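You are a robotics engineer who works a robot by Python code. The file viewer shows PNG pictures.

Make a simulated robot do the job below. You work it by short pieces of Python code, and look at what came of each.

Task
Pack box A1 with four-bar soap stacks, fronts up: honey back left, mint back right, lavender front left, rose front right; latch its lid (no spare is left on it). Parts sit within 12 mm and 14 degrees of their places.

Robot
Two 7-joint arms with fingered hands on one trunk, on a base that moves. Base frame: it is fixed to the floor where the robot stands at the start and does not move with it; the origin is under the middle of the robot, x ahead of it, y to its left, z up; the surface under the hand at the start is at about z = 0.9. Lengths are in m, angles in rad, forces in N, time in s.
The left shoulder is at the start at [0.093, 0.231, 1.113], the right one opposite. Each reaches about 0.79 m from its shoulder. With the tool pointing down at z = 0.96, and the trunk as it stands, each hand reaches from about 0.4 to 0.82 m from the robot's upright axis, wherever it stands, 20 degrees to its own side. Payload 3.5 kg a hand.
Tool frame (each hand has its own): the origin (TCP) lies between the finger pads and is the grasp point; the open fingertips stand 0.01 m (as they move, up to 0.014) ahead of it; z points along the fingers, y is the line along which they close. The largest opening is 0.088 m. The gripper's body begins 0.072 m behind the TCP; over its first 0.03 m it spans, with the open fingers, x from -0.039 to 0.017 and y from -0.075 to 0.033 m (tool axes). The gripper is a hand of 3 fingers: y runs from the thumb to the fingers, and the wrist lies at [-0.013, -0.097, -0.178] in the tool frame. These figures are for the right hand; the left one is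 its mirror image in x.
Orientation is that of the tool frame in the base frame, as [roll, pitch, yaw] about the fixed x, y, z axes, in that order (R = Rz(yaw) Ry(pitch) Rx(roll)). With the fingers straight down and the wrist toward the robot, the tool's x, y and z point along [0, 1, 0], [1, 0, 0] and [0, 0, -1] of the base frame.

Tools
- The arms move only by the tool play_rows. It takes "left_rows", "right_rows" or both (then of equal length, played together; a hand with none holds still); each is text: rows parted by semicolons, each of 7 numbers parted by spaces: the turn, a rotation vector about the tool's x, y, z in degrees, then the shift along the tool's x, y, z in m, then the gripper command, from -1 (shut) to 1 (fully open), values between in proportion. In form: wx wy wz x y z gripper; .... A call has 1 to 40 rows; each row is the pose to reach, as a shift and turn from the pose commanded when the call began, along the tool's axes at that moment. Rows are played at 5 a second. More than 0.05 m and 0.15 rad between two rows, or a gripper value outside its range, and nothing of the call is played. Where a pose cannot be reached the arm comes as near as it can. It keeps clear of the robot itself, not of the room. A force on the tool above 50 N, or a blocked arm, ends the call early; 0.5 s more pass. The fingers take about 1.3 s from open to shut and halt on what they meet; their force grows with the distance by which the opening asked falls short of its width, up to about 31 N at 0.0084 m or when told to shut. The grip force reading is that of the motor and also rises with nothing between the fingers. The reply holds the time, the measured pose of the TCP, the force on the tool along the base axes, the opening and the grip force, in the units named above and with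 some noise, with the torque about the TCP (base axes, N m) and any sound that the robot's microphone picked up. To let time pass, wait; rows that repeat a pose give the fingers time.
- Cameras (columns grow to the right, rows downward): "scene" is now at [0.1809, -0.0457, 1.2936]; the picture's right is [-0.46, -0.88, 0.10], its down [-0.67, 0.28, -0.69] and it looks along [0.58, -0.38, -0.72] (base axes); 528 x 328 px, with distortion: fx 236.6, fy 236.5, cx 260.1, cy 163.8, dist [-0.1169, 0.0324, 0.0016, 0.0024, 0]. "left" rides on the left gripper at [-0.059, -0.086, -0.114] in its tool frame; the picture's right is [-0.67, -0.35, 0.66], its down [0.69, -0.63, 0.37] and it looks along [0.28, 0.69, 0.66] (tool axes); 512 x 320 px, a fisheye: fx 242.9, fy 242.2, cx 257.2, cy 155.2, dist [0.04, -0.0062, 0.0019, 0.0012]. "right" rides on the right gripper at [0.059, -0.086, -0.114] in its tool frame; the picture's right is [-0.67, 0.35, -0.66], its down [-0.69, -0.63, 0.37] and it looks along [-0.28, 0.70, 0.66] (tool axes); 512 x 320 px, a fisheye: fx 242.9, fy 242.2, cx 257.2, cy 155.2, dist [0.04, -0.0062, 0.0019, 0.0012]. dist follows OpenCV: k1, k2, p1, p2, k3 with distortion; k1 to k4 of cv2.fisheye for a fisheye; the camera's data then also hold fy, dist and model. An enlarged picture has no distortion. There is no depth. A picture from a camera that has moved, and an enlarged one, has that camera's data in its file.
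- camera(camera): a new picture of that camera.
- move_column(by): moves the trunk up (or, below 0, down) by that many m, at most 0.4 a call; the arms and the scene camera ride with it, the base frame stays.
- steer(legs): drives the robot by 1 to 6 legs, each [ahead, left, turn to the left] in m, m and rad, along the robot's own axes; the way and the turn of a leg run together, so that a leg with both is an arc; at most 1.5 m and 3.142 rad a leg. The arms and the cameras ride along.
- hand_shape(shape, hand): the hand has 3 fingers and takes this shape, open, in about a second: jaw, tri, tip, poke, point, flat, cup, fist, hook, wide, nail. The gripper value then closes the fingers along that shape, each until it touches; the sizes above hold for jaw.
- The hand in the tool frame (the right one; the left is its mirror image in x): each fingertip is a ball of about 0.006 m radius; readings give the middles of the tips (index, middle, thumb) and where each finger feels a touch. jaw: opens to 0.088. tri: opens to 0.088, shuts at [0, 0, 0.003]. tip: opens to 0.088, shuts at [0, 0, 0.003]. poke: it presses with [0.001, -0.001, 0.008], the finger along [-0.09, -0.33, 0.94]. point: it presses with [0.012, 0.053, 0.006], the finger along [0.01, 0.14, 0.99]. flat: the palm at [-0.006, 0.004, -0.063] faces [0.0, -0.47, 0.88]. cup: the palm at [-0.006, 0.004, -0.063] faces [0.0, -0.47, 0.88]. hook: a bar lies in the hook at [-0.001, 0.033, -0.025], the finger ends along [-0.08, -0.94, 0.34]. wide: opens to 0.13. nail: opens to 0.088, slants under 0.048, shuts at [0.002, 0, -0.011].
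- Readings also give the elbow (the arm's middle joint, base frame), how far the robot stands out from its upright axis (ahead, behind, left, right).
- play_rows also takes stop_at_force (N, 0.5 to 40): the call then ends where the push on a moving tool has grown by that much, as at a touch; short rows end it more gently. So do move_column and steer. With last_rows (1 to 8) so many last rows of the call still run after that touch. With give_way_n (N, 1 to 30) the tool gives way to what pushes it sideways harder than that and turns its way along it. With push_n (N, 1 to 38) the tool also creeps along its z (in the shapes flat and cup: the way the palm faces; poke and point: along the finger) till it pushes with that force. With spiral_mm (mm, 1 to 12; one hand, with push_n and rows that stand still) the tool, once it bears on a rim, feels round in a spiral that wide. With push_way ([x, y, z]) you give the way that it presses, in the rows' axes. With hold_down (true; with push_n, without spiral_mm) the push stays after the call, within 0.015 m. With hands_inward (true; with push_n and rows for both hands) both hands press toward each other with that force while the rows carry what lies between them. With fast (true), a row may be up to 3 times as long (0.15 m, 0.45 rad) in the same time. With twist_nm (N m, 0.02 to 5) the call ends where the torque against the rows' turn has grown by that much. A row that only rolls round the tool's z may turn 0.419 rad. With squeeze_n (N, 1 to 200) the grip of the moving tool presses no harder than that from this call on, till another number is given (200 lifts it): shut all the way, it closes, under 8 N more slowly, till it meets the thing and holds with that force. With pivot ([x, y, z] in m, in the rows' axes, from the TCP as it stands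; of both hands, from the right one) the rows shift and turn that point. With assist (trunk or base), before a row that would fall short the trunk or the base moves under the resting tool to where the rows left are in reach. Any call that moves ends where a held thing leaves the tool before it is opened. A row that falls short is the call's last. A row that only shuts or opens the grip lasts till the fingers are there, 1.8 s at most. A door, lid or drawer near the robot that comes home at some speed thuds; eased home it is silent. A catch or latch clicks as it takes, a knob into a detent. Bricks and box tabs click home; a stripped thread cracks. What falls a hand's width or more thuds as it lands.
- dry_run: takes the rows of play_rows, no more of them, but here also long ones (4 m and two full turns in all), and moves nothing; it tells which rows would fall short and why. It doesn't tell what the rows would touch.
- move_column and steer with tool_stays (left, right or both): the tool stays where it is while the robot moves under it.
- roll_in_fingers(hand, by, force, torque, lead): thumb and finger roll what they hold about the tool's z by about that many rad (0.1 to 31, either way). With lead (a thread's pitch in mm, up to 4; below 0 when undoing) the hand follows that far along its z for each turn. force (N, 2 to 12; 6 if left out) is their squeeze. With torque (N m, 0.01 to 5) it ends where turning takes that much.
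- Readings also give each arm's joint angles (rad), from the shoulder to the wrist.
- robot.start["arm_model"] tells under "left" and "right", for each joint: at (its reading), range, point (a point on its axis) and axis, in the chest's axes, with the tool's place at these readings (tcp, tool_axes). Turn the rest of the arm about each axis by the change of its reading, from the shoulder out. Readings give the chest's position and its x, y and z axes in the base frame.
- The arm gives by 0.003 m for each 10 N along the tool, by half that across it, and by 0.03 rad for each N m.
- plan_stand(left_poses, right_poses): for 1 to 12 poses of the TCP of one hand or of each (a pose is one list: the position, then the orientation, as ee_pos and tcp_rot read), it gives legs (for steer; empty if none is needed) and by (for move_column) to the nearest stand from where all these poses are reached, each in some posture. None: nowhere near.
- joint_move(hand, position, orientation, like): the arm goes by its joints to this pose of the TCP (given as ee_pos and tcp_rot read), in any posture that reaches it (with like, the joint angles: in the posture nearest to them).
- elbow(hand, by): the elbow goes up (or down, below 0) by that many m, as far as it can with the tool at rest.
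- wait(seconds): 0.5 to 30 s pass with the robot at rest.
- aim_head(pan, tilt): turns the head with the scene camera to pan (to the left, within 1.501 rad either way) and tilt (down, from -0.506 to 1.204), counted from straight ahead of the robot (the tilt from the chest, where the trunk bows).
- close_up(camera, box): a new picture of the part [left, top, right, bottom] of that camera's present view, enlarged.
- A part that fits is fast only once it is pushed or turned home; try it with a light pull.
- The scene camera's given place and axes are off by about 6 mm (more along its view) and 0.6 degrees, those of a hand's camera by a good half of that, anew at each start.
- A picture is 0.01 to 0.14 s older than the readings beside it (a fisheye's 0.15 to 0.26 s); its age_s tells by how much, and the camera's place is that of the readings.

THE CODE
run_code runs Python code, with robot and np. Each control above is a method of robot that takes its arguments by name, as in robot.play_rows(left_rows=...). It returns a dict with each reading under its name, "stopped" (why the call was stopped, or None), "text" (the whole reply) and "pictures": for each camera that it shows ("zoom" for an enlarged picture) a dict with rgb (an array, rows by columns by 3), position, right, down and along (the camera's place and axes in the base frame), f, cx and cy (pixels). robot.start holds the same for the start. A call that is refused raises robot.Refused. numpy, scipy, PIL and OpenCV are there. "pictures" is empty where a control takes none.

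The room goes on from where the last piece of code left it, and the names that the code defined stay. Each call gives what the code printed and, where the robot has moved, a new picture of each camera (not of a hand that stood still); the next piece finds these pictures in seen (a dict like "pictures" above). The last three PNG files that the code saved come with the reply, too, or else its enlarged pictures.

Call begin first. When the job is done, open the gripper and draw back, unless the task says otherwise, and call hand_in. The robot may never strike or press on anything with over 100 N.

Request:
begin()

```text
The code runs in /workdir/runs/start0.
time_s: 0.0
left_ee_pos: [0.5451, -0.0164, 1.184]
left_tcp_rot: [-3.139, -0.003, 1.573]
left_contact_force: [0.1, 0.4, 0.4]
left_wrist_torque: [-0.01, -0.02, 0.03]
left_opening: 0.0875
left_grasp_force: 0.1
left_shape: jaw
left_fingertips: [[-0.0057, 0.0497, 0.0018], [0.0092, 0.0504, 0.003], [0.0, -0.0495, 0.0012]]
left_joint angles: [2.142, 0.613, -1.031, 1.37, 2.077, -2.206, 1.951]
left_elbow: [0.3623, 0.2439, 1.2435]
right_ee_pos: [0.3448, -0.4238, 1.1697]
right_tcp_rot: [-3.139, -0.003, 1.571]
right_contact_force: [-0.9, 0.4, 0.1]
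right_wrist_torque: [0.02, 0.0, -0.04]
right_opening: 0.0875
right_grasp_force: 0.1
right_shape: jaw
right_fingertips: [[0.0049, 0.0492, 0.0026], [-0.0089, 0.0508, 0.0029], [-0.0005, -0.0498, 0.0009]]
right_joint angles: [1.216, 2.564, -0.686, 2.039, 2.683, -1.314, 0.483]
right_elbow: [-0.0348, -0.4446, 1.276]
trunk travel left (down, up): [-0.175, 0.28]
robot x, y, heading: [-0.0005, 0.0032, 0.001]
stands out: [0.609, 0.23, 0.314, 0.516]
chest position: [0.0346, -0.0022, 1.095]
chest axes: [[0.9782, 0.0003, -0.2076], [0.0, 1.0, 0.0014], [0.2076, -0.0014, 0.9782]]
head pan, tilt: [-0.494, 0.62]
at 0 s; pictures: scene, right, left
```

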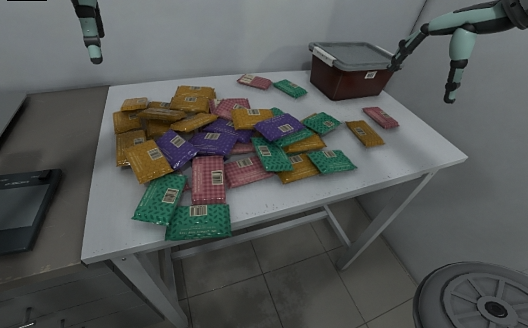

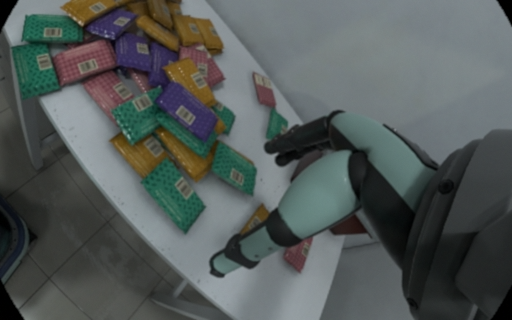

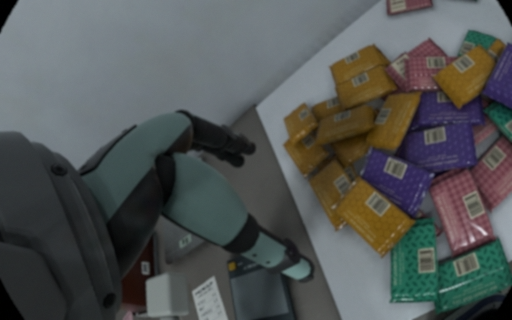

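```python
import json
print(robot.start.keys())
print(robot.start['arm_model'])
for k,p in robot.start['pictures'].items():
    print(k,{a:b for a,b in p.items() if a!='rgb'})
r=robot.close_up(camera='scene',box=[100,60,270,165])
r=robot.close_up(camera='scene',box=[290,25,420,105])
r=robot.close_up(camera='scene',box=[110,120,370,250])
print(r['text'])
```

```text
dict_keys(['stopped', 'text', 'time_s', 'left_ee_pos', 'left_tcp_rot', 'left_contact_force', 'left_wrist_torque', 'left_opening', 'left_grasp_force', 'left_shape', 'left_fingertips', 'left_joint angles', 'left_elbow', 'right_ee_pos', 'right_tcp_rot', 'right_contact_force', 'right_wrist_torque', 'right_opening', 'right_grasp_force', 'right_shape', 'right_fingertips', 'right_joint angles', 'right_elbow', 'trunk travel left (down, up)', 'robot x, y, heading', 'stands out', 'chest position', 'chest axes', 'head pan, tilt', 'pictures', 'arm_model'])
{'left': {'at': [2.14152, 0.61209, -1.03201, 1.37008, 2.07764, -2.20627, 1.95058], 'range': [[-1.15192, 2.96706], [-0.40143, 2.56563], [-2.56563, 2.56563], [0.03491, 2.51327], [-2.86234, 2.86234], [-2.86234, 2.86234], [-3.00197, 3.00197]], 'point': [[0.0368, 0.1745, 0.0005], [0.0535, 0.2329, 0.0298], [0.1257, 0.2457, 0.0825], [0.2926, 0.2482, 0.2145], [0.325, 0.1752, 0.2675], [0.3452, -0.0002, 0.3489], [0.3868, -0.0003, 0.3129]], 'axis': [[0.0005, -0.9557, -0.2942], [-0.5426, -0.2474, 0.8028], [-0.7993, -0.142, -0.584], [0.5983, -0.2794, -0.751], [-0.104, 0.9023, -0.4185], [-0.905, 0.32, -0.2803], [-0.7553, 0.0009, 0.6554]], 'slides': [False, False, False, False, False, False, False], 'tcp': [0.4771, -0.0131, 0.1953], 'tool_axes': [[-0.0005, 1.0, -0.002], [0.978, 0.0009, 0.2088], [0.2088, -0.0019, -0.978]]}, 'right': {'at': [1.21649, 2.56389, -0.68661, 2.03907, 2.68205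, -1.31388, 0.48311], 'range': [[-1.15192, 2.96706], [-0.40143, 2.56563], [-2.56563, 2.56563], [0.03491, 2.51327], [-2.86234, 2.86234], [-2.86234, 2.86234], [-3.00197, 3.00197]], 'point': [[0.0367, -0.1715, 0.001], [0.0554, -0.235, 0.0135], [0.0011, -0.2954, 0.0531], [-0.1046, -0.4428, 0.1644], [-0.0267, -0.4534, 0.2194], [0.1515, -0.4332, 0.2943], [0.1931, -0.4332, 0.2583]], 'axis': [[-0.0011, -0.9549, 0.2968], [-0.3446, -0.2783, -0.8966], [-0.6006, -0.6687, 0.4384], [-0.3396, 0.7097, 0.6173], [0.917, 0.1039, 0.385], [0.6419, -0.7665, -0.023], [0.7556, -0.0002, -0.655]], 'slides': [False, False, False, False, False, False, False], 'tcp': [0.2835, -0.4206, 0.1407], 'tool_axes': [[-0.0006, 1.0, -0.0009], [0.9779, 0.0008, 0.2093], [0.2093, -0.0008, -0.9779]]}}
scene {'position': array([ 0.1809, -0.0457,  1.2936]), 'right': array([-0.4638, -0.8806,  0.0972]), 'down': array([-0.6694,  0.2764, -0.6896]), 'along': array([ 0.5804, -0.3849, -0.7177]), 'f': 236.6, 'cx': 260.1, 'cy': 163.8, 'fy': 236.5, 'dist': array([-0.1169,  0.0324,  0.0016,  0.0024,  0.    ]), 'model': 'radial', 'age_s': 0.035}
right {'position': array([ 0.2579, -0.3644,  1.2843]), 'right': array([ 0.3509, -0.6706,  0.6536]), 'down': array([-0.6286, -0.686 , -0.3663]), 'along': array([ 0.6941, -0.2824, -0.6622]), 'f': 242.9, 'cx': 257.2, 'cy': 155.2, 'fy': 242.2, 'dist': array([ 0.04  , -0.0062,  0.0019,  0.0012]), 'model': 'fisheye', 'age_s': 0.19}
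left {'position': array([ 0.4593, -0.0755,  1.2974]), 'right': array([-0.3493, -0.6696, -0.6555]), 'down': array([-0.6308,  0.6854, -0.3639]), 'along': array([ 0.6929,  0.2863, -0.6618]), 'f': 242.9, 'cx': 257.2, 'cy': 155.2, 'fy': 242.2, 'dist': array([ 0.04  , -0.0062,  0.0019,  0.0012]), 'model': 'fisheye', 'age_s': 0.231}
1.93 times; it has an f, cx and cy of its own
at 0 s; pictures: 002_zoom.png, 003_zoom.png, 004_zoom.png
```

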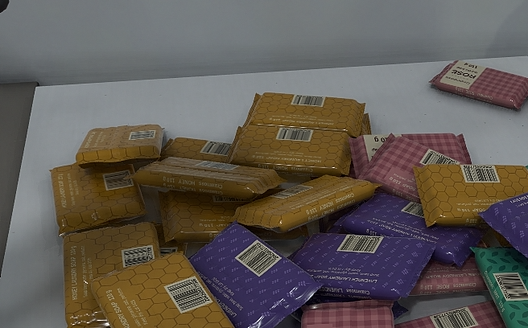

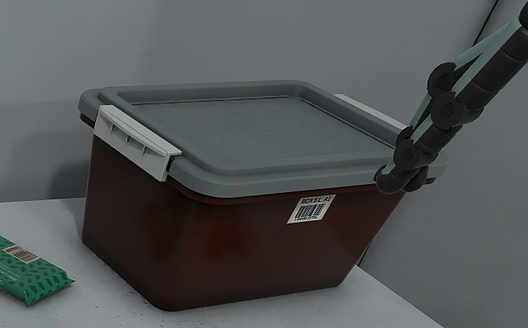

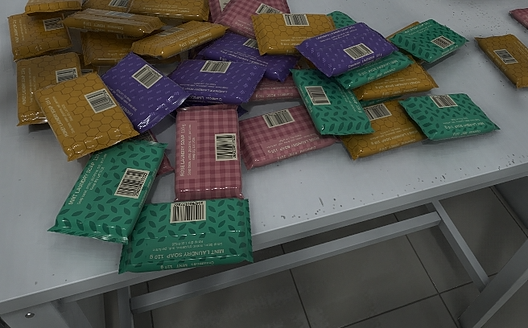

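```python
from PIL import Image
import cv2
def save(p,name,scale=1):
    im=Image.fromarray(p['rgb'] if isinstance(p,dict) else p)
    if scale!=1: im=im.resize((int(im.width*scale),int(im.height*scale)),Image.LANCZOS)
    im.save(name)
for i,(pan,tilt) in enumerate([(0.5,0.55),(1.2,0.5),(-1.2,0.55)]):
    r=robot.aim_head(pan=pan,tilt=tilt)
    r=robot.camera(camera='scene')
    save(r['pictures']['scene'],f'a{i}.png',2)
r=robot.aim_head(pan=0,tilt=0.7)
print(r['text'])
```

```text
time_s: 7.5
left_ee_pos: [0.5449, -0.0161, 1.1839]
left_tcp_rot: [-3.139, -0.003, 1.571]
left_contact_force: [-0.2, -0.5, 0.3]
left_wrist_torque: [-0.02, 0.01, -0.01]
left_opening: 0.0875
left_grasp_force: 0.2
left_shape: jaw
left_fingertips: [[-0.0057, 0.0497, 0.0018], [0.0092, 0.0504, 0.003], [0.0, -0.0495, 0.0012]]
left_joint angles: [2.142, 0.613, -1.033, 1.37, 2.08, -2.208, 1.951]
left_elbow: [0.3664, 0.2458, 1.2437]
right_ee_pos: [0.3443, -0.424, 1.17]
right_tcp_rot: [-3.139, -0.005, 1.571]
right_contact_force: [0.0, 0.4, -1.2]
right_wrist_torque: [0.02, 0.0, -0.01]
right_opening: 0.0875
right_grasp_force: 0.0
right_shape: jaw
right_fingertips: [[0.0049, 0.0492, 0.0026], [-0.0089, 0.0508, 0.0029], [-0.0005, -0.0498, 0.0009]]
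right_joint angles: [1.216, 2.564, -0.688, 2.039, 2.684, -1.316, 0.482]
right_elbow: [-0.0326, -0.4437, 1.2758]
trunk travel left (down, up): [-0.175, 0.28]
robot x, y, heading: [-0.0005, 0.0032, 0.001]
stands out: [0.609, 0.23, 0.314, 0.516]
chest position: [0.0346, -0.0022, 1.095]
chest axes: [[0.9782, 0.0003, -0.2076], [0.0, 1.0, 0.0014], [0.2076, -0.0014, 0.9782]]
head pan, tilt: [0.0, 0.702]
at 8 s; pictures: scene, a0.png, a1.png, a2.png
```

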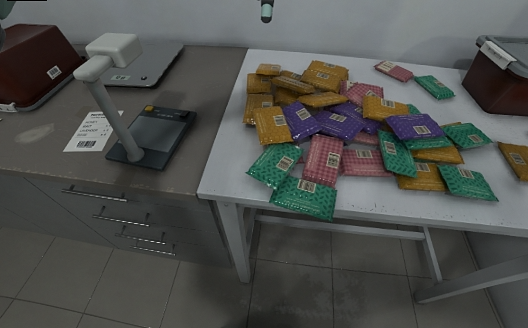

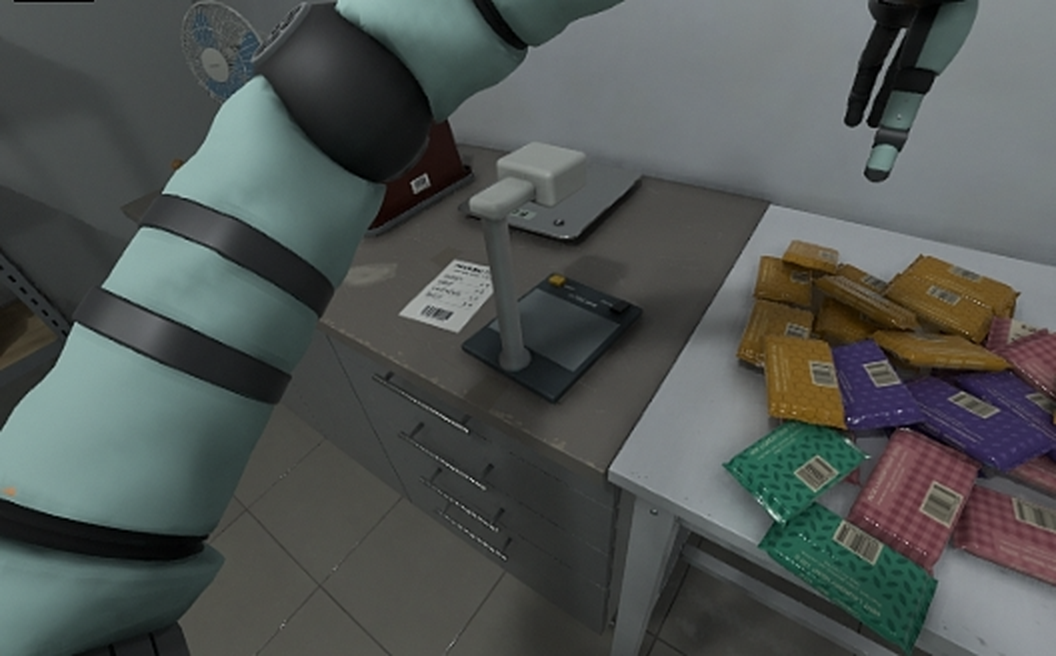

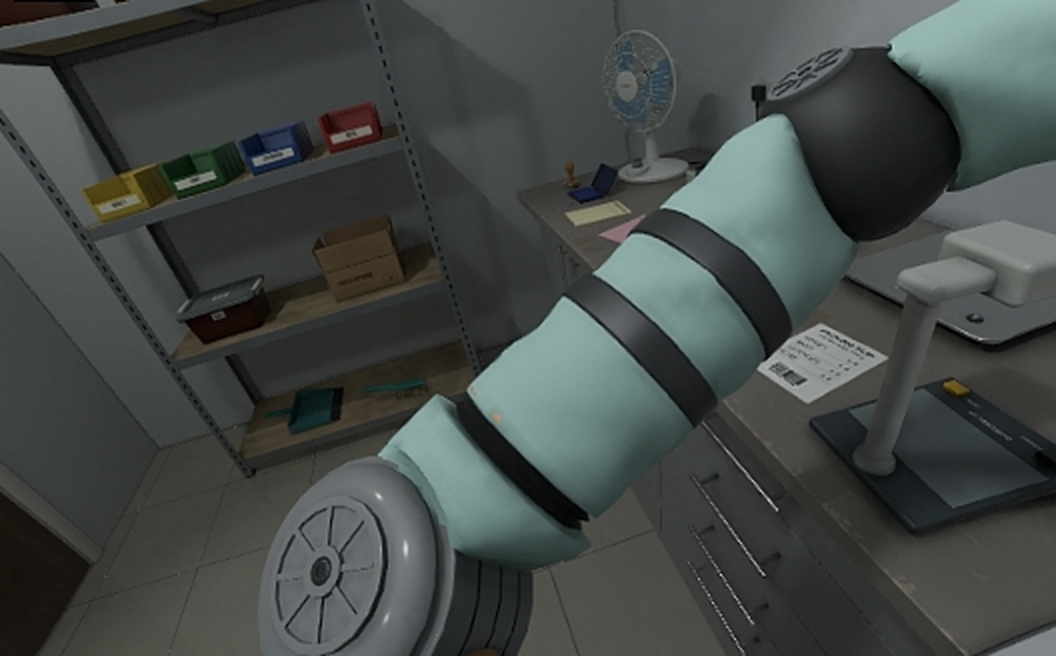

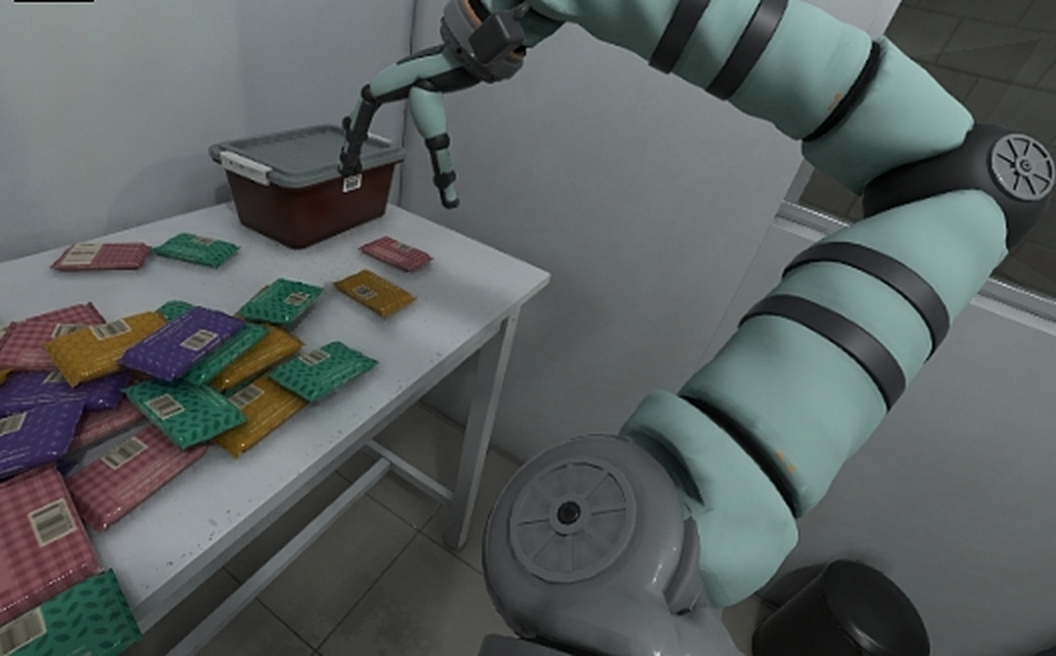

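```python
r=robot.close_up(camera='scene',box=[50,100,138,155]); save(r['pictures']['zoom'],'a0.png',2)
r=robot.close_up(camera='scene',box=[0,20,160,120]); save(r['pictures']['zoom'],'a1.png',2)
robot.aim_head(pan=-0.8,tilt=0.5)
r=robot.camera(camera='scene'); save(r['pictures']['scene'],'a2.png',2)
```

```text
at 9 s; pictures: scene, a0.png, a1.png, a2.png
```

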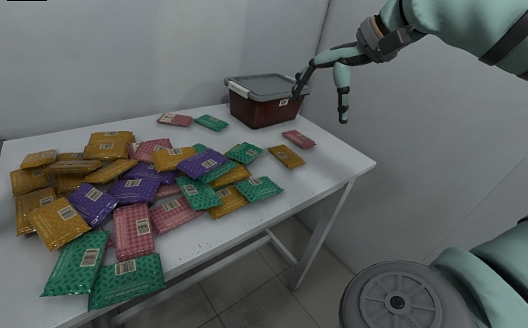

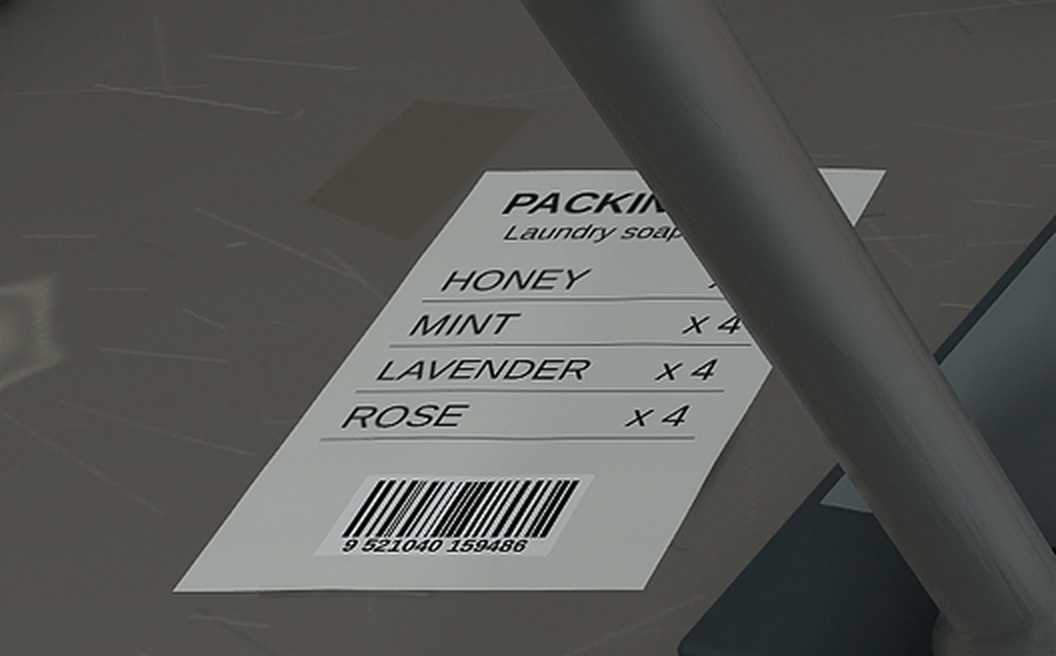

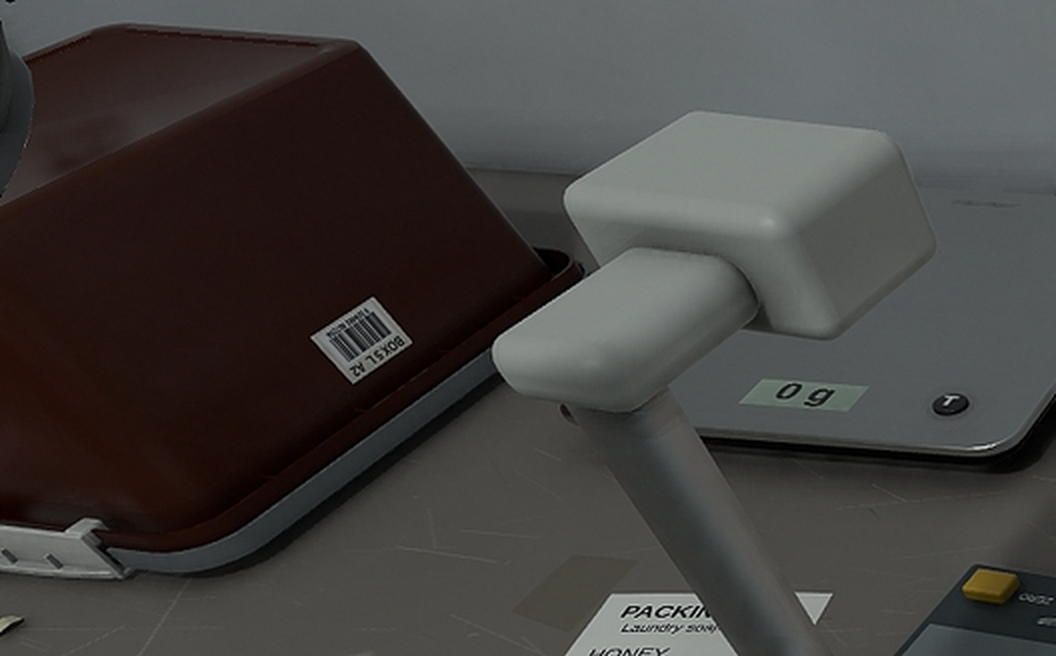

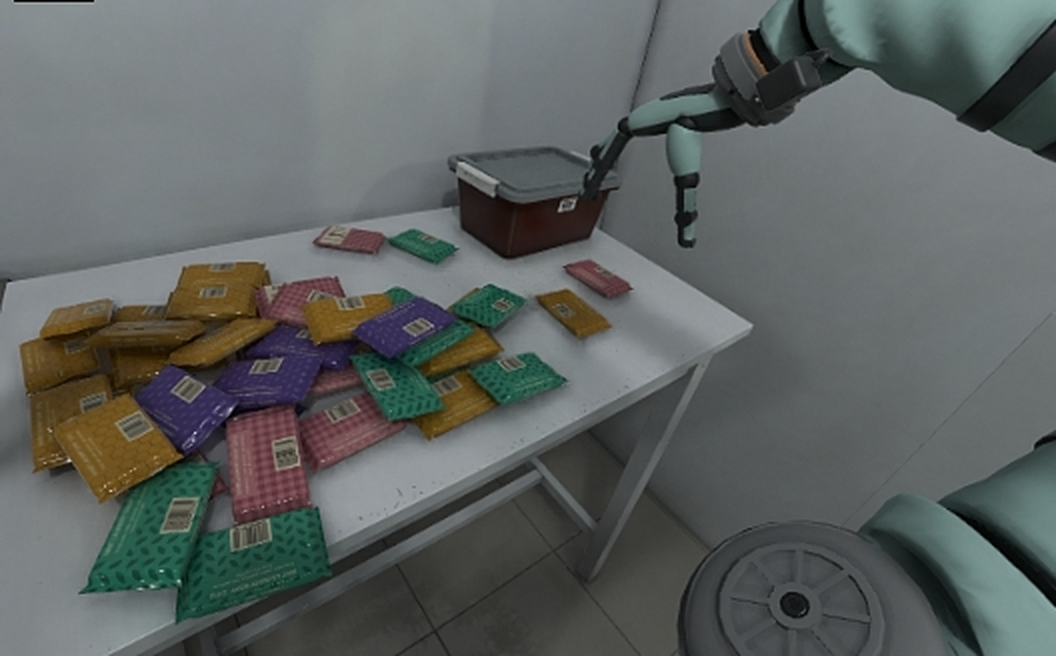

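```python
from scipy.spatial.transform import Rotation as Rot
np.set_printoptions(precision=4,suppress=True,linewidth=160)
def Kof(p): return np.array([[p['f'],0,p['cx']],[0,p.get('fy',p['f']),p['cy']],[0,0,1.]])
def Rcam(p): return np.stack([p['right'],p['down'],p['along']],1)
def rays(p,uv):
    uv=np.array(uv,float).reshape(-1,1,2); K=Kof(p)
    m=p.get('model',None); d=p.get('dist',None)
    if m=='fisheye': n=cv2.fisheye.undistortPoints(uv,K,np.array(d,float))
    elif d is not None and np.any(d): n=cv2.undistortPointsIter(uv,K,np.array(d,float),None,None,(3,50,1e-9))
    else: n=cv2.undistortPoints(uv,K,None)
    n=n.reshape(-1,2); v=np.c_[n,np.ones(len(n))]@Rcam(p).T
    return v/np.linalg.norm(v,axis=1)[:,None]
def onz(p,uv,z):
    v=rays(p,uv); o=np.array(p['position']); t=(z-o[2])/v[:,2]
    return o+v*t[:,None]
def proj(p,X):
    X=np.array(X,float).reshape(-1,3); c=(X-np.array(p['position']))@Rcam(p); K=Kof(p)
    m=p.get('model',None); d=p.get('dist',None)
    if m=='fisheye':
        r=np.hypot(c[:,0],c[:,1]); th=np.arctan2(r,c[:,2]); td=th*(1+d[0]*th**2+d[1]*th**4+d[2]*th**6+d[3]*th**8)
        s=td/np.maximum(r,1e-9)
        return np.c_[K[0,0]*c[:,0]*s+K[0,2],K[1,1]*c[:,1]*s+K[1,2]]
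    return cv2.projectPoints(c.reshape(-1,1,3),np.zeros(3),np.zeros(3),K,np.array(d,float) if d is not None else None)[0].reshape(-1,2)
def tri(obs):
    A=np.zeros((3,3));b=np.zeros(3);L=[]
    for p,uv in obs:
        v=rays(p,uv)[0];o=np.array(p['position']);M=np.eye(3)-np.outer(v,v);A+=M;b+=M@o;L.append((M,o))
    X=np.linalg.solve(A,b)
    return X,[round(float(np.linalg.norm(M@(X-o))),4) for M,o in L]
def ortho(p,x0,x1,y0,y1,z,res=0.001,grid=0.05):
    xs=np.arange(x1,x0,-res); ys=np.arange(y1,y0,-res)
    X,Y=np.meshgrid(xs,ys,indexing='ij')
    P=np.c_[X.ravel(),Y.ravel(),np.full(X.size,z)]
    uv=proj(p,P).reshape(X.shape+(2,)).astype(np.float32)
    c=((P-np.array(p['position']))@Rcam(p)); bad=(c[:,2]/np.linalg.norm(c,axis=1)<(0.25 if p.get('model')=='fisheye' else 0.5)).reshape(X.shape)
    uv[bad]=-100
    im=cv2.remap(p['rgb'],uv[...,0],uv[...,1],cv2.INTER_CUBIC)
    if grid: im=drawgrid(im,x0,x1,y0,y1,res,grid)
    return im
def drawgrid(im,x0,x1,y0,y1,res,grid):
    im=np.ascontiguousarray(im); ov=im.copy()
    for x in np.arange(np.ceil(x0/grid)*grid,x1,grid):
        v=int(round((x1-x)/res)); cv2.line(ov,(0,v),(im.shape[1],v),(255,255,0),1)
    for y in np.arange(np.ceil(y0/grid)*grid,y1,grid):
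        u=int(round((y1-y)/res)); cv2.line(ov,(u,0),(u,im.shape[0]),(255,255,0),1)
    im=cv2.addWeighted(im,0.75,ov,0.25,0)
    for x in np.arange(np.ceil(x0/grid)*grid,x1,grid):
        v=int(round((x1-x)/res)); cv2.putText(im,f'{x:.2f}',(2,v-2),0,0.4,(255,255,0),1)
    for y in np.arange(np.ceil(y0/grid)*grid,y1,grid):
        u=int(round((y1-y)/res)); cv2.putText(im,f'{y:.2f}',(u+2,12),0,0.4,(255,255,0),1)
    return im
S0=robot.start['pictures']
# table front-left corner, barcode of bars
print(tri([(S0['scene'],(467,158)),(seen['scene'],(376,163))]))
print('mint barcode',tri([(S0['scene'],(198,210)),(S0['right'],(43,62)),(S0['left'],(466,265))]))
print('rose back',tri([(S0['scene'],(253,81)),(S0['right'],(264,90))]))
print('tbl BL',tri([(S0['scene'],(109,86)),(S0['left'],(256,106))]))
print('mint2 barcode',tri([(S0['scene'],(329,153)),(S0['right'],(184,188))]))
print(onz(S0['scene'],[(109,86),(82,259),(467,158),(385,92)],0.9))
```

```text
(array([ 0.2893, -0.8536,  0.8933]), [0.0014, 0.0014])
mint barcode (array([ 0.4314, -0.0926,  0.9088]), [0.005, 0.0038, 0.0044])
rose back (array([ 0.9195, -0.4497,  0.8735]), [0.0012, 0.0012])
tbl BL (array([1.0748, 0.0418, 0.8639]), [0.0067, 0.0067])
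mint2 barcode (array([ 0.4633, -0.4348,  0.904 ]), [0.0006, 0.0006])
[[ 1.004   0.0406  0.9   ]
 [ 0.4207  0.1183  0.9   ]
 [ 0.2862 -0.8383  0.9   ]
 [ 0.6559 -0.8897  0.9   ]]
at 9 s; pictures: none, as the robot has not moved
```

```python
r=robot.move_column(by=0.25); print(r['text'])
r=robot.aim_head(pan=-0.55,tilt=0.7)
r=robot.camera(camera='scene'); A=r['pictures']['scene']
print({a:b for a,b in A.items() if a!='rgb'})
save(A,'a0.png',2)
save(ortho(A,0.2,1.15,-1.05,0.25,0.89,res=0.00125,grid=0.1),'a1.png')
```

```text
time_s: 12.6
left_ee_pos: [0.546, -0.0167, 1.4323]
left_tcp_rot: [-3.141, 0.001, 1.573]
left_contact_force: [1.0, -0.1, -0.4]
left_wrist_torque: [-0.02, 0.0, 0.04]
left_opening: 0.0875
left_grasp_force: 0.1
left_shape: jaw
left_fingertips: [[-0.0057, 0.0497, 0.0018], [0.0092, 0.0504, 0.003], [0.0, -0.0495, 0.0012]]
left_joint angles: [1.995, 0.497, -1.192, 1.075, 1.969, -1.895, 1.609]
left_elbow: [0.3009, 0.2249, 1.5099]
right_ee_pos: [0.3446, -0.4241, 1.4186]
right_tcp_rot: [-3.137, -0.001, 1.571]
right_contact_force: [-1.4, -0.3, -0.1]
right_wrist_torque: [-0.03, 0.0, 0.01]
right_opening: 0.0876
right_grasp_force: 0.0
right_shape: jaw
right_fingertips: [[0.0049, 0.0492, 0.0026], [-0.0089, 0.0508, 0.0029], [-0.0005, -0.0498, 0.0009]]
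right_joint angles: [0.754, 2.274, -0.408, 1.92, 2.501, -1.325, 0.632]
right_elbow: [-0.0281, -0.4786, 1.5304]
trunk travel left (down, up): [-0.425, 0.03]
robot x, y, heading: [-0.0005, 0.0032, 0.001]
stands out: [0.61, 0.23, 0.303, 0.554]
chest position: [-0.0265, -0.0015, 1.3483]
chest axes: [[1.0, 0.0, -0.0052], [0.0, 1.0, 0.0016], [0.0052, -0.0016, 1.0]]
head pan, tilt: [-0.798, 0.497]
{'position': array([ 0.0704, -0.0493,  1.5656]), 'right': array([-0.5227, -0.8525,  0.0013]), 'down': array([-0.5528,  0.3378, -0.7618]), 'along': array([ 0.649 , -0.3989, -0.6479]), 'f': 236.6, 'cx': 260.1, 'cy': 163.8, 'fy': 236.5, 'dist': array([-0.1169,  0.0324,  0.0016,  0.0024,  0.    ]), 'model': 'radial', 'age_s': 0.037}
at 14 s; pictures: scene, right, left, a0.png, a1.png
```

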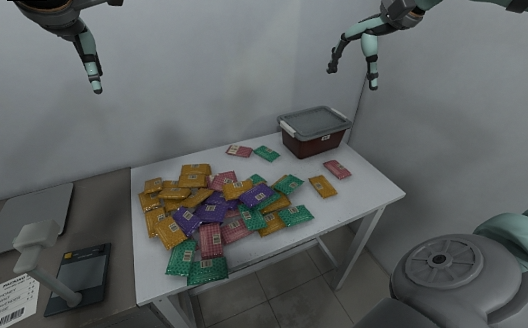

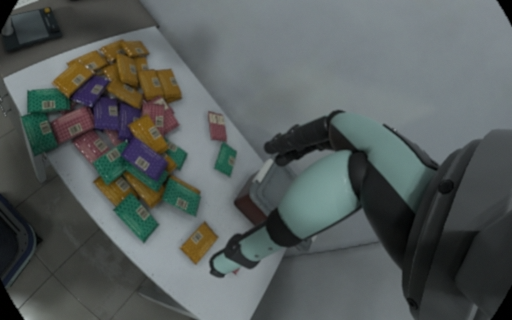

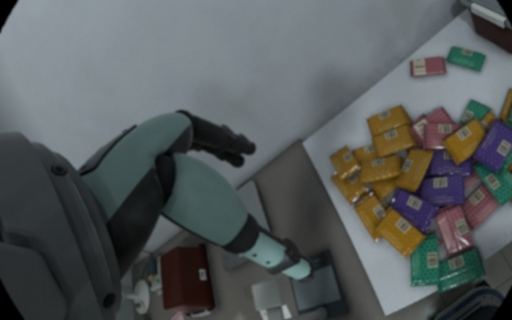

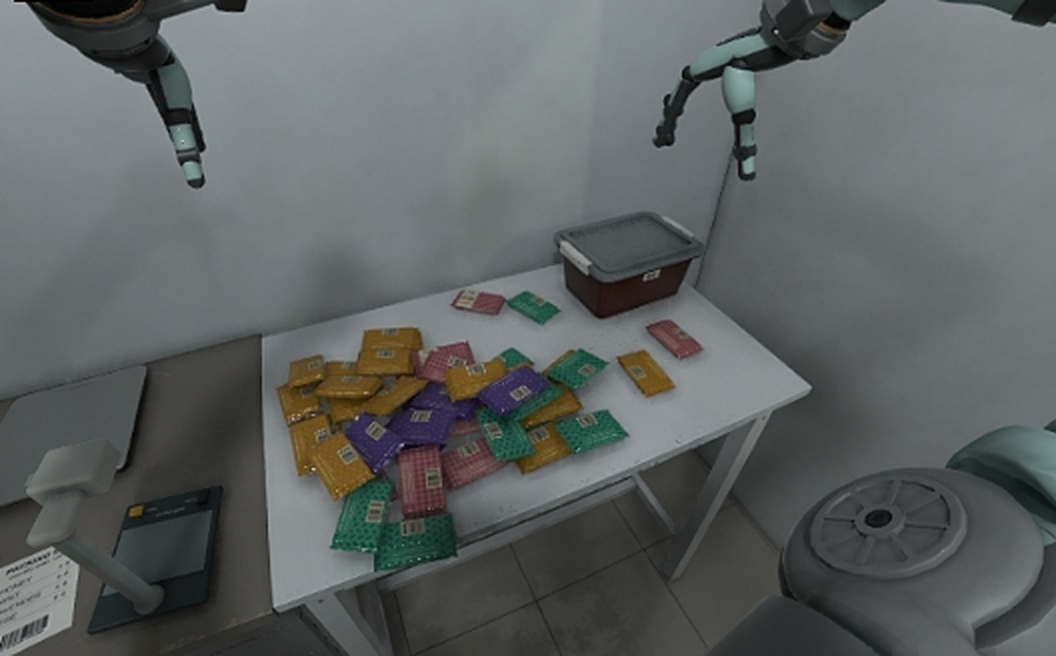

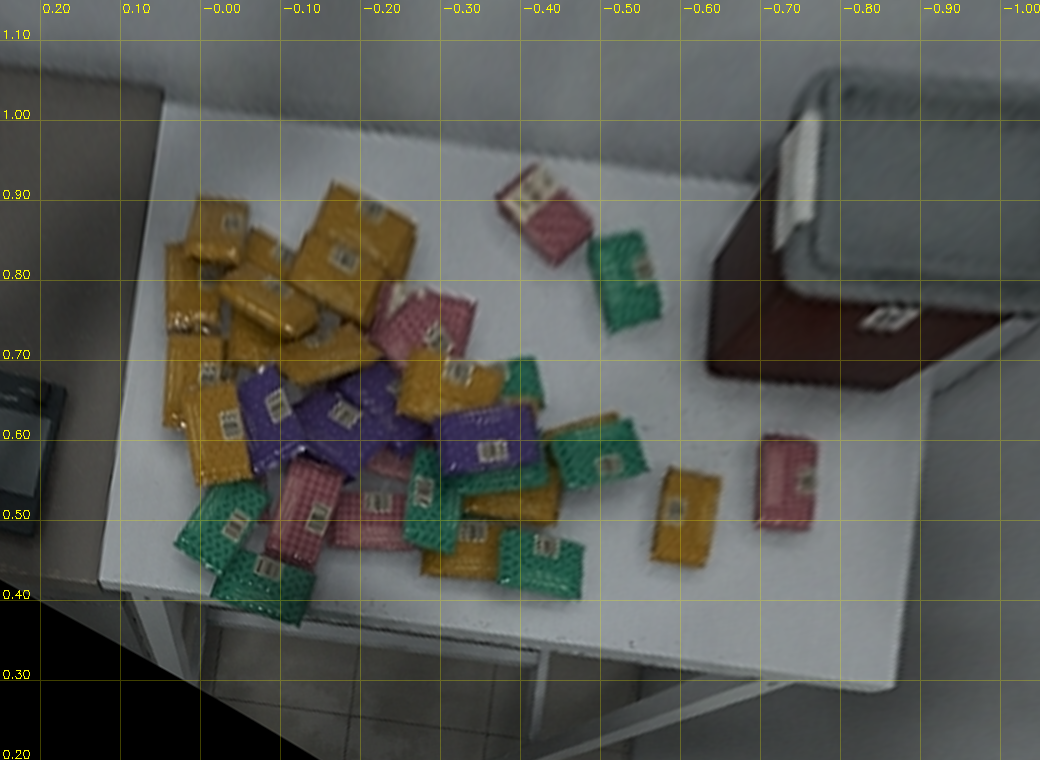

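```python
r=robot.aim_head(pan=-1.5,tilt=0.9)
r=robot.camera(camera='scene'); B=r['pictures']['scene']
save(B,'a0.png',2)
r=robot.aim_head(pan=-0.3,tilt=1.2)
r=robot.camera(camera='scene'); C=r['pictures']['scene']
save(C,'a1.png',2)
o1=ortho(B,-0.8,1.2,-1.6,0.6,0.0,res=0.0025,grid=0.2);o2=ortho(C,-0.8,1.2,-1.6,0.6,0.0,res=0.0025,grid=0.2)
save(np.hstack([o1,o2]),'a2.png')
```

```text
at 17 s; pictures: scene, a0.png, a1.png, a2.png
```

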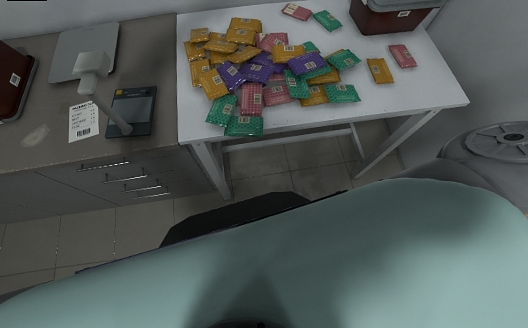

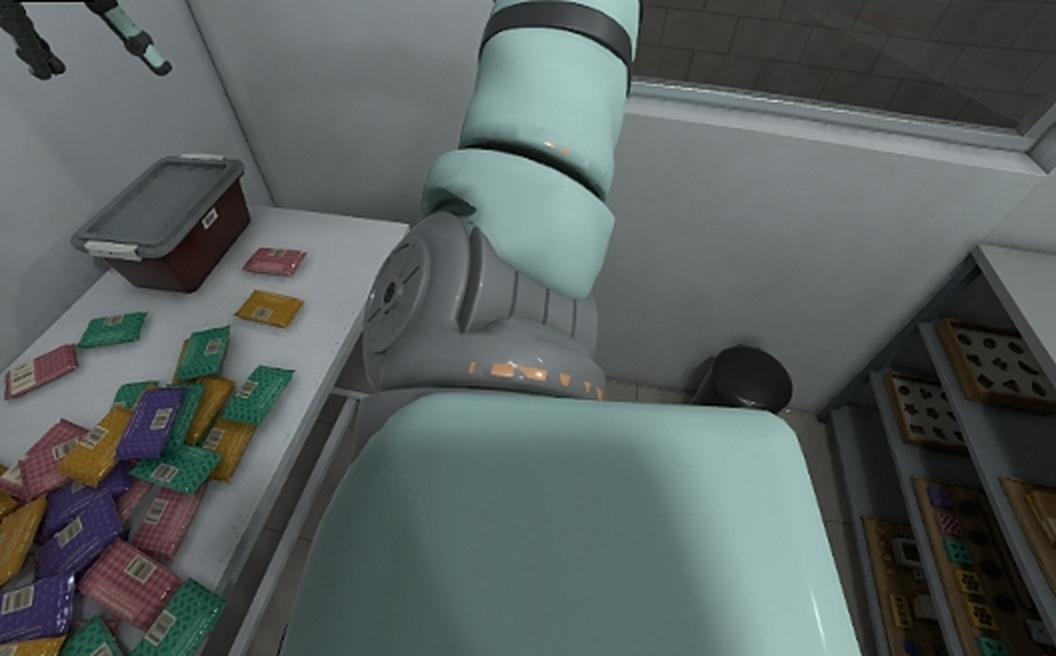

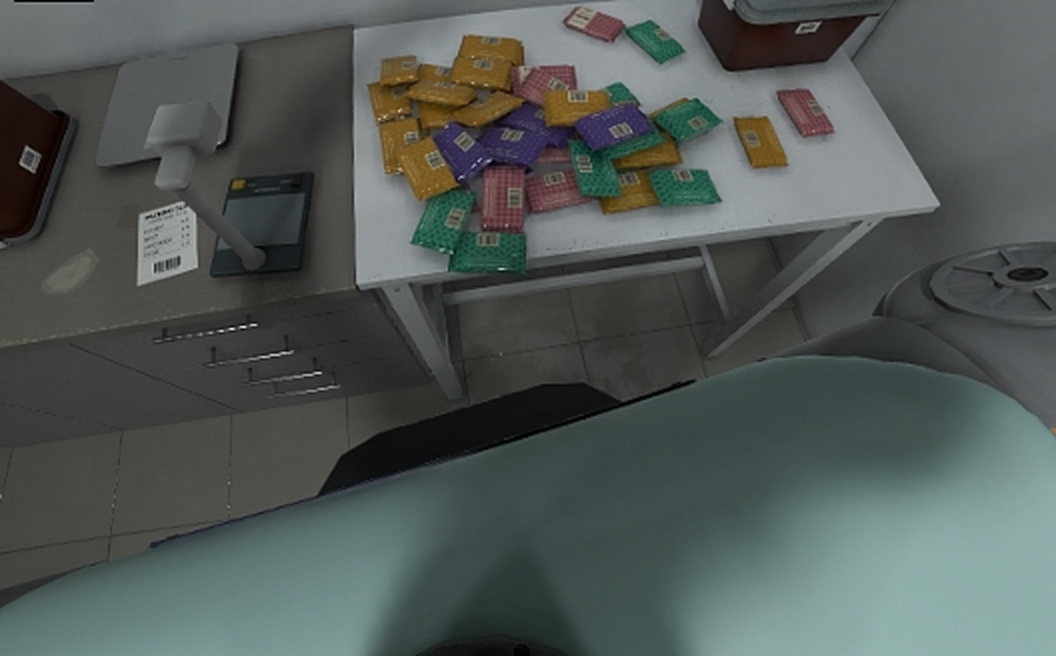

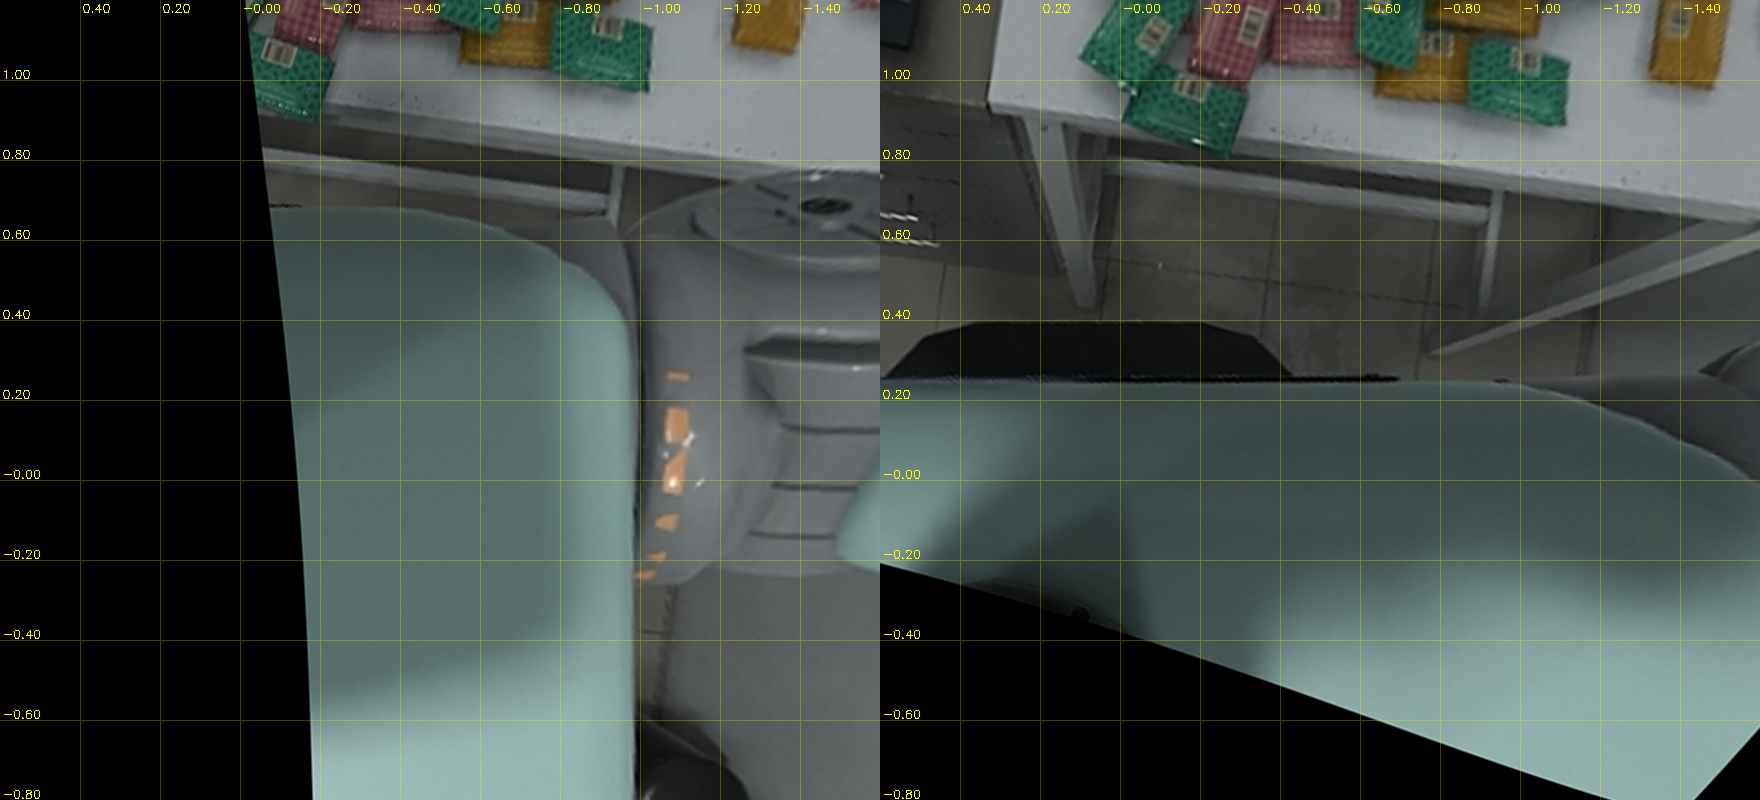

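```python
TH=-0.1305
RT=Rot.from_euler('z',TH).as_matrix()   # table->base
def toT(v): return RT.T@np.array(v,float)
def toB(v): return RT@np.array(v,float)
def PT(p):
    q=dict(p)
    for k in ('position','right','down','along'): q[k]=toT(p[k])
    return q
ST={}
def upd(r):
    for k,v in r.items():
        if k not in('pictures',): ST[k]=v
    return r
def pose(h):
    return toT(ST[h+'_ee_pos']), RT.T@Rot.from_euler('xyz',ST[h+'_tcp_rot']).as_matrix()
def basepose():
    x,y,a=ST['robot x, y, heading']; return np.r_[toT([x,y,0])[:2],a-TH]
def cam(c): return PT(robot.camera(camera=c)['pictures'][c])
def zoom(c,box): return PT(robot.close_up(camera=c,box=[int(round(b)) for b in box])['pictures']['zoom'])
def status(hs=('left','right')):
    for h in hs:
        p,R=pose(h)
        print(h,'p',p,'x',R[:,0].round(2),'y',R[:,1].round(2),'z',R[:,2].round(2),'F',toT(ST[h+'_contact_force']).round(1),'op',ST[h+'_opening'],'gf',ST[h+'_grasp_force'],'elb',toT(ST[h+'_elbow']).round(3),'q',np.round(ST[h+'_joint angles'],2))
    print('base',basepose(),'chest',toT(ST['chest position']),'out',ST['stands out'],'trunk',ST['trunk travel left (down, up)'],'t',ST['time_s'],'stopped',ST.get('stopped'))
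def drive_to(X,Y,a=0.0,**kw):
    b=basepose(); d=np.array([X,Y])-b[:2]; c,s=np.cos(b[2]),np.sin(b[2])
    return upd(robot.steer(legs=[[float(c*d[0]+s*d[1]),float(-s*d[0]+c*d[1]),float(a-b[2])]],**kw))
upd(robot.wait(seconds=0.5)); status()
r=upd(robot.steer(legs=[[0,0,TH-0.001]])); status()
r=drive_to(0.0,-0.38,0); print(r['text'][-400:]); status()
upd(robot.aim_head(pan=0,tilt=0.8))
```

```text
left p [0.5437 0.0541 1.4333] x [-0.13  0.99 -0.  ] y [0.99 0.13 0.  ] z [ 0. -0. -1.] F [ 0.3 -1.1  0.2] op 0.0875 gf 0.1 elb [0.27  0.262 1.512] q [ 2.    0.5  -1.19  1.08  1.97 -1.9   1.61]
right p [ 0.3984 -0.3752  1.4204] x [-0.13  0.99  0.  ] y [ 0.99  0.13 -0.  ] z [-0.  0. -1.] F [ 0.  -0.2  0.2] op 0.0876 gf 0.0 elb [ 0.032 -0.478  1.532] q [ 0.75  2.28 -0.41  1.92  2.5  -1.33  0.63]
base [-0.0009  0.0031  0.1315] chest [-0.0263 -0.005   1.3483] out [0.61, 0.23, 0.303, 0.553] trunk [-0.425, 0.03] t 17.7 stopped None
left p [ 0.5475 -0.0179  1.4331] x [ 0.  1. -0.] y [ 1. -0. -0.] z [-0. -0. -1.] F [-1.3 -0.3 -0.2] op 0.0875 gf 0.0 elb [0.3   0.223 1.514] q [ 2.    0.5  -1.19  1.08  1.97 -1.9   1.61]
right p [ 0.3435 -0.4246  1.4202] x [ 0.01  1.   -0.  ] y [ 1.   -0.01 -0.  ] z [-0. -0. -1.] F [ 0.1 -0.6  0.7] op 0.0876 gf 0.1 elb [-0.031 -0.475  1.529] q [ 0.75  2.27 -0.4   1.92  2.5  -1.33  0.63]
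base [-0.0012  0.     -0.0035] chest [-0.0274 -0.0005  1.3482] out [0.611, 0.246, 0.305, 0.552] trunk [-0.422, 0.032] t 19.0 stopped None
nt angles: [0.754, 2.274, -0.408, 1.918, 2.503, -1.328, 0.632]
right_elbow: [-0.1359, -0.8592, 1.5281]
trunk travel left (down, up): [-0.422, 0.032]
robot x, y, heading: [-0.0486, -0.3918, -0.124]
stands out: [0.609, 0.245, 0.301, 0.556]
chest position: [-0.0751, -0.3877, 1.3477]
chest axes: [[0.9924, -0.1233, -0.005], [0.1233, 0.9924, 0.0035], [0.0045, -0.0041, 1.0]]
head pan, tilt: [-0.3, 1.203]
left p [ 0.548  -0.4057  1.4347] x [-0.01  1.    0.  ] y [1.   0.01 0.  ] z [ 0.  0. -1.] F [-0.2 -0.2  0.3] op 0.088 gf 0.1 elb [ 0.3   -0.166  1.512] q [ 2.    0.5  -1.19  1.08  1.97 -1.9   1.61]
right p [ 0.3506 -0.815   1.4196] x [-0.01  1.    0.  ] y [ 1.    0.01 -0.  ] z [-0.  0. -1.] F [0.9 0.3 0.8] op 0.0876 gf 0.1 elb [-0.023 -0.87   1.528] q [ 0.75  2.27 -0.41  1.92  2.5  -1.33  0.63]
base [ 0.0028 -0.3948  0.0065] chest [-0.024  -0.3942  1.3477] out [0.609, 0.245, 0.301, 0.556] trunk [-0.422, 0.032] t 22.1 stopped None
at 23 s; pictures: scene, right, left
```

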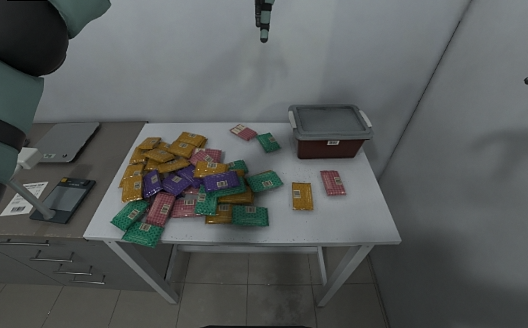

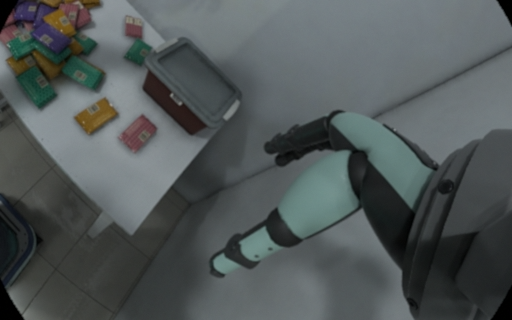

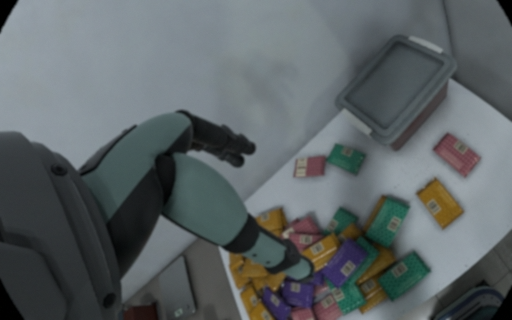

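```python
import time
def mosaic(c,box,mag=3.0):
    """virtual undistorted-free view: same pixel grid as the camera, enlarged mag times"""
    base=cam(c); H,W=base['rgb'].shape[:2]
    l,t,r_,b=box; ow,oh=int((r_-l)*mag),int((b-t)*mag)
    tw,th=W/mag,H/mag
    nx=int(np.ceil((r_-l)/(tw*0.85))); ny=int(np.ceil((b-t)/(th*0.85)))
    zs=[]
    for j in range(ny):
        for i in range(nx):
            cx=l+(i+0.5)*(r_-l)/nx; cy=t+(j+0.5)*(b-t)/ny
            x0=min(max(cx-tw/2,0),W-tw); y0=min(max(cy-th/2,0),H-th)
            zs.append(zoom(c,[x0,y0,x0+tw,y0+th]))
    return base,zs
def render(zs,P,shape):
    out=np.zeros(shape+(3,),np.float32); wt=np.zeros(shape,np.float32)
    for z in zs:
        uv=proj(z,P).reshape(shape+(2,)).astype(np.float32); h,w=z['rgb'].shape[:2]
        front=(((P-z['position'])@z['along'])>0).reshape(shape)
        m=np.minimum(np.minimum(uv[...,0],w-1-uv[...,0]),np.minimum(uv[...,1],h-1-uv[...,1])).clip(0,None)**3*front
        out+=cv2.remap(z['rgb'],uv[...,0],uv[...,1],cv2.INTER_CUBIC).astype(np.float32)*m[...,None]; wt+=m
    return (out/np.maximum(wt,1e-6)[...,None]).clip(0,255).astype(np.uint8)
def proj(p,X):
    X=np.array(X,float).reshape(-1,3); c=(X-np.array(p['position']))@Rcam(p); K=Kof(p)
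    m=p.get('model',None); d=p.get('dist',None)
    if m=='fisheye':
        r=np.hypot(c[:,0],c[:,1]); th=np.arctan2(r,c[:,2]); td=th*(1+d[0]*th**2+d[1]*th**4+d[2]*th**6+d[3]*th**8)
        s=td/np.maximum(r,1e-9)
        return np.c_[K[0,0]*c[:,0]*s+K[0,2],K[1,1]*c[:,1]*s+K[1,2]]
    x=c[:,0]/c[:,2]; y=c[:,1]/c[:,2]
    if d is not None and np.any(d):
        r2=x*x+y*y; f=1+d[0]*r2+d[1]*r2**2+d[4]*r2**3
        x,y=x*f+2*d[2]*x*y+d[3]*(r2+2*x*x), y*f+d[2]*(r2+2*y*y)+2*d[3]*x*y
    return np.c_[K[0,0]*x+K[0,2],K[1,1]*y+K[1,2]]
def orthoz(zs,x0,x1,y0,y1,z,res=0.0005,grid=0.05,gain=1.0):
    xs=np.arange(x1,x0,-res); ys=np.arange(y1,y0,-res)
    X,Y=np.meshgrid(xs,ys,indexing='ij'); P=np.c_[X.ravel(),Y.ravel(),np.full(X.size,z)]
    im=render(zs,P,X.shape)
    im=(im.astype(float)*gain).clip(0,255).astype(np.uint8)
    return drawgrid(im,x0,x1,y0,y1,res,grid) if grid else im
t0=time.time()
b1,z1=mosaic('scene',[100,95,400,255],4.0)
print(len(z1),time.time()-t0,{a:b for a,b in z1[0].items() if a!='rgb'})
save(orthoz(z1,0.36,1.02,-0.45,0.2,0.905,res=0.0005,gain=1.3),'a0.png')
save(orthoz(z1,0.36,1.1,-0.9,-0.25,0.89,res=0.0006,gain=1.3),'a1.png')
z=zoom('scene',[280,95,385,165]); save(z,'a2.png',2)
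```

```text
9 4.6325578689575195 {'position': array([ 0.0818, -0.3917,  1.5569]), 'right': array([ 0.0059, -0.9999, -0.0013]), 'down': array([-0.7204, -0.0033, -0.6936]), 'along': array([ 0.6935,  0.0051, -0.7204]), 'f': 849.1, 'cx': 686.9, 'cy': 327.4, 'age_s': 0.053}
at 23 s; pictures: a0.png, a1.png, a2.png
```

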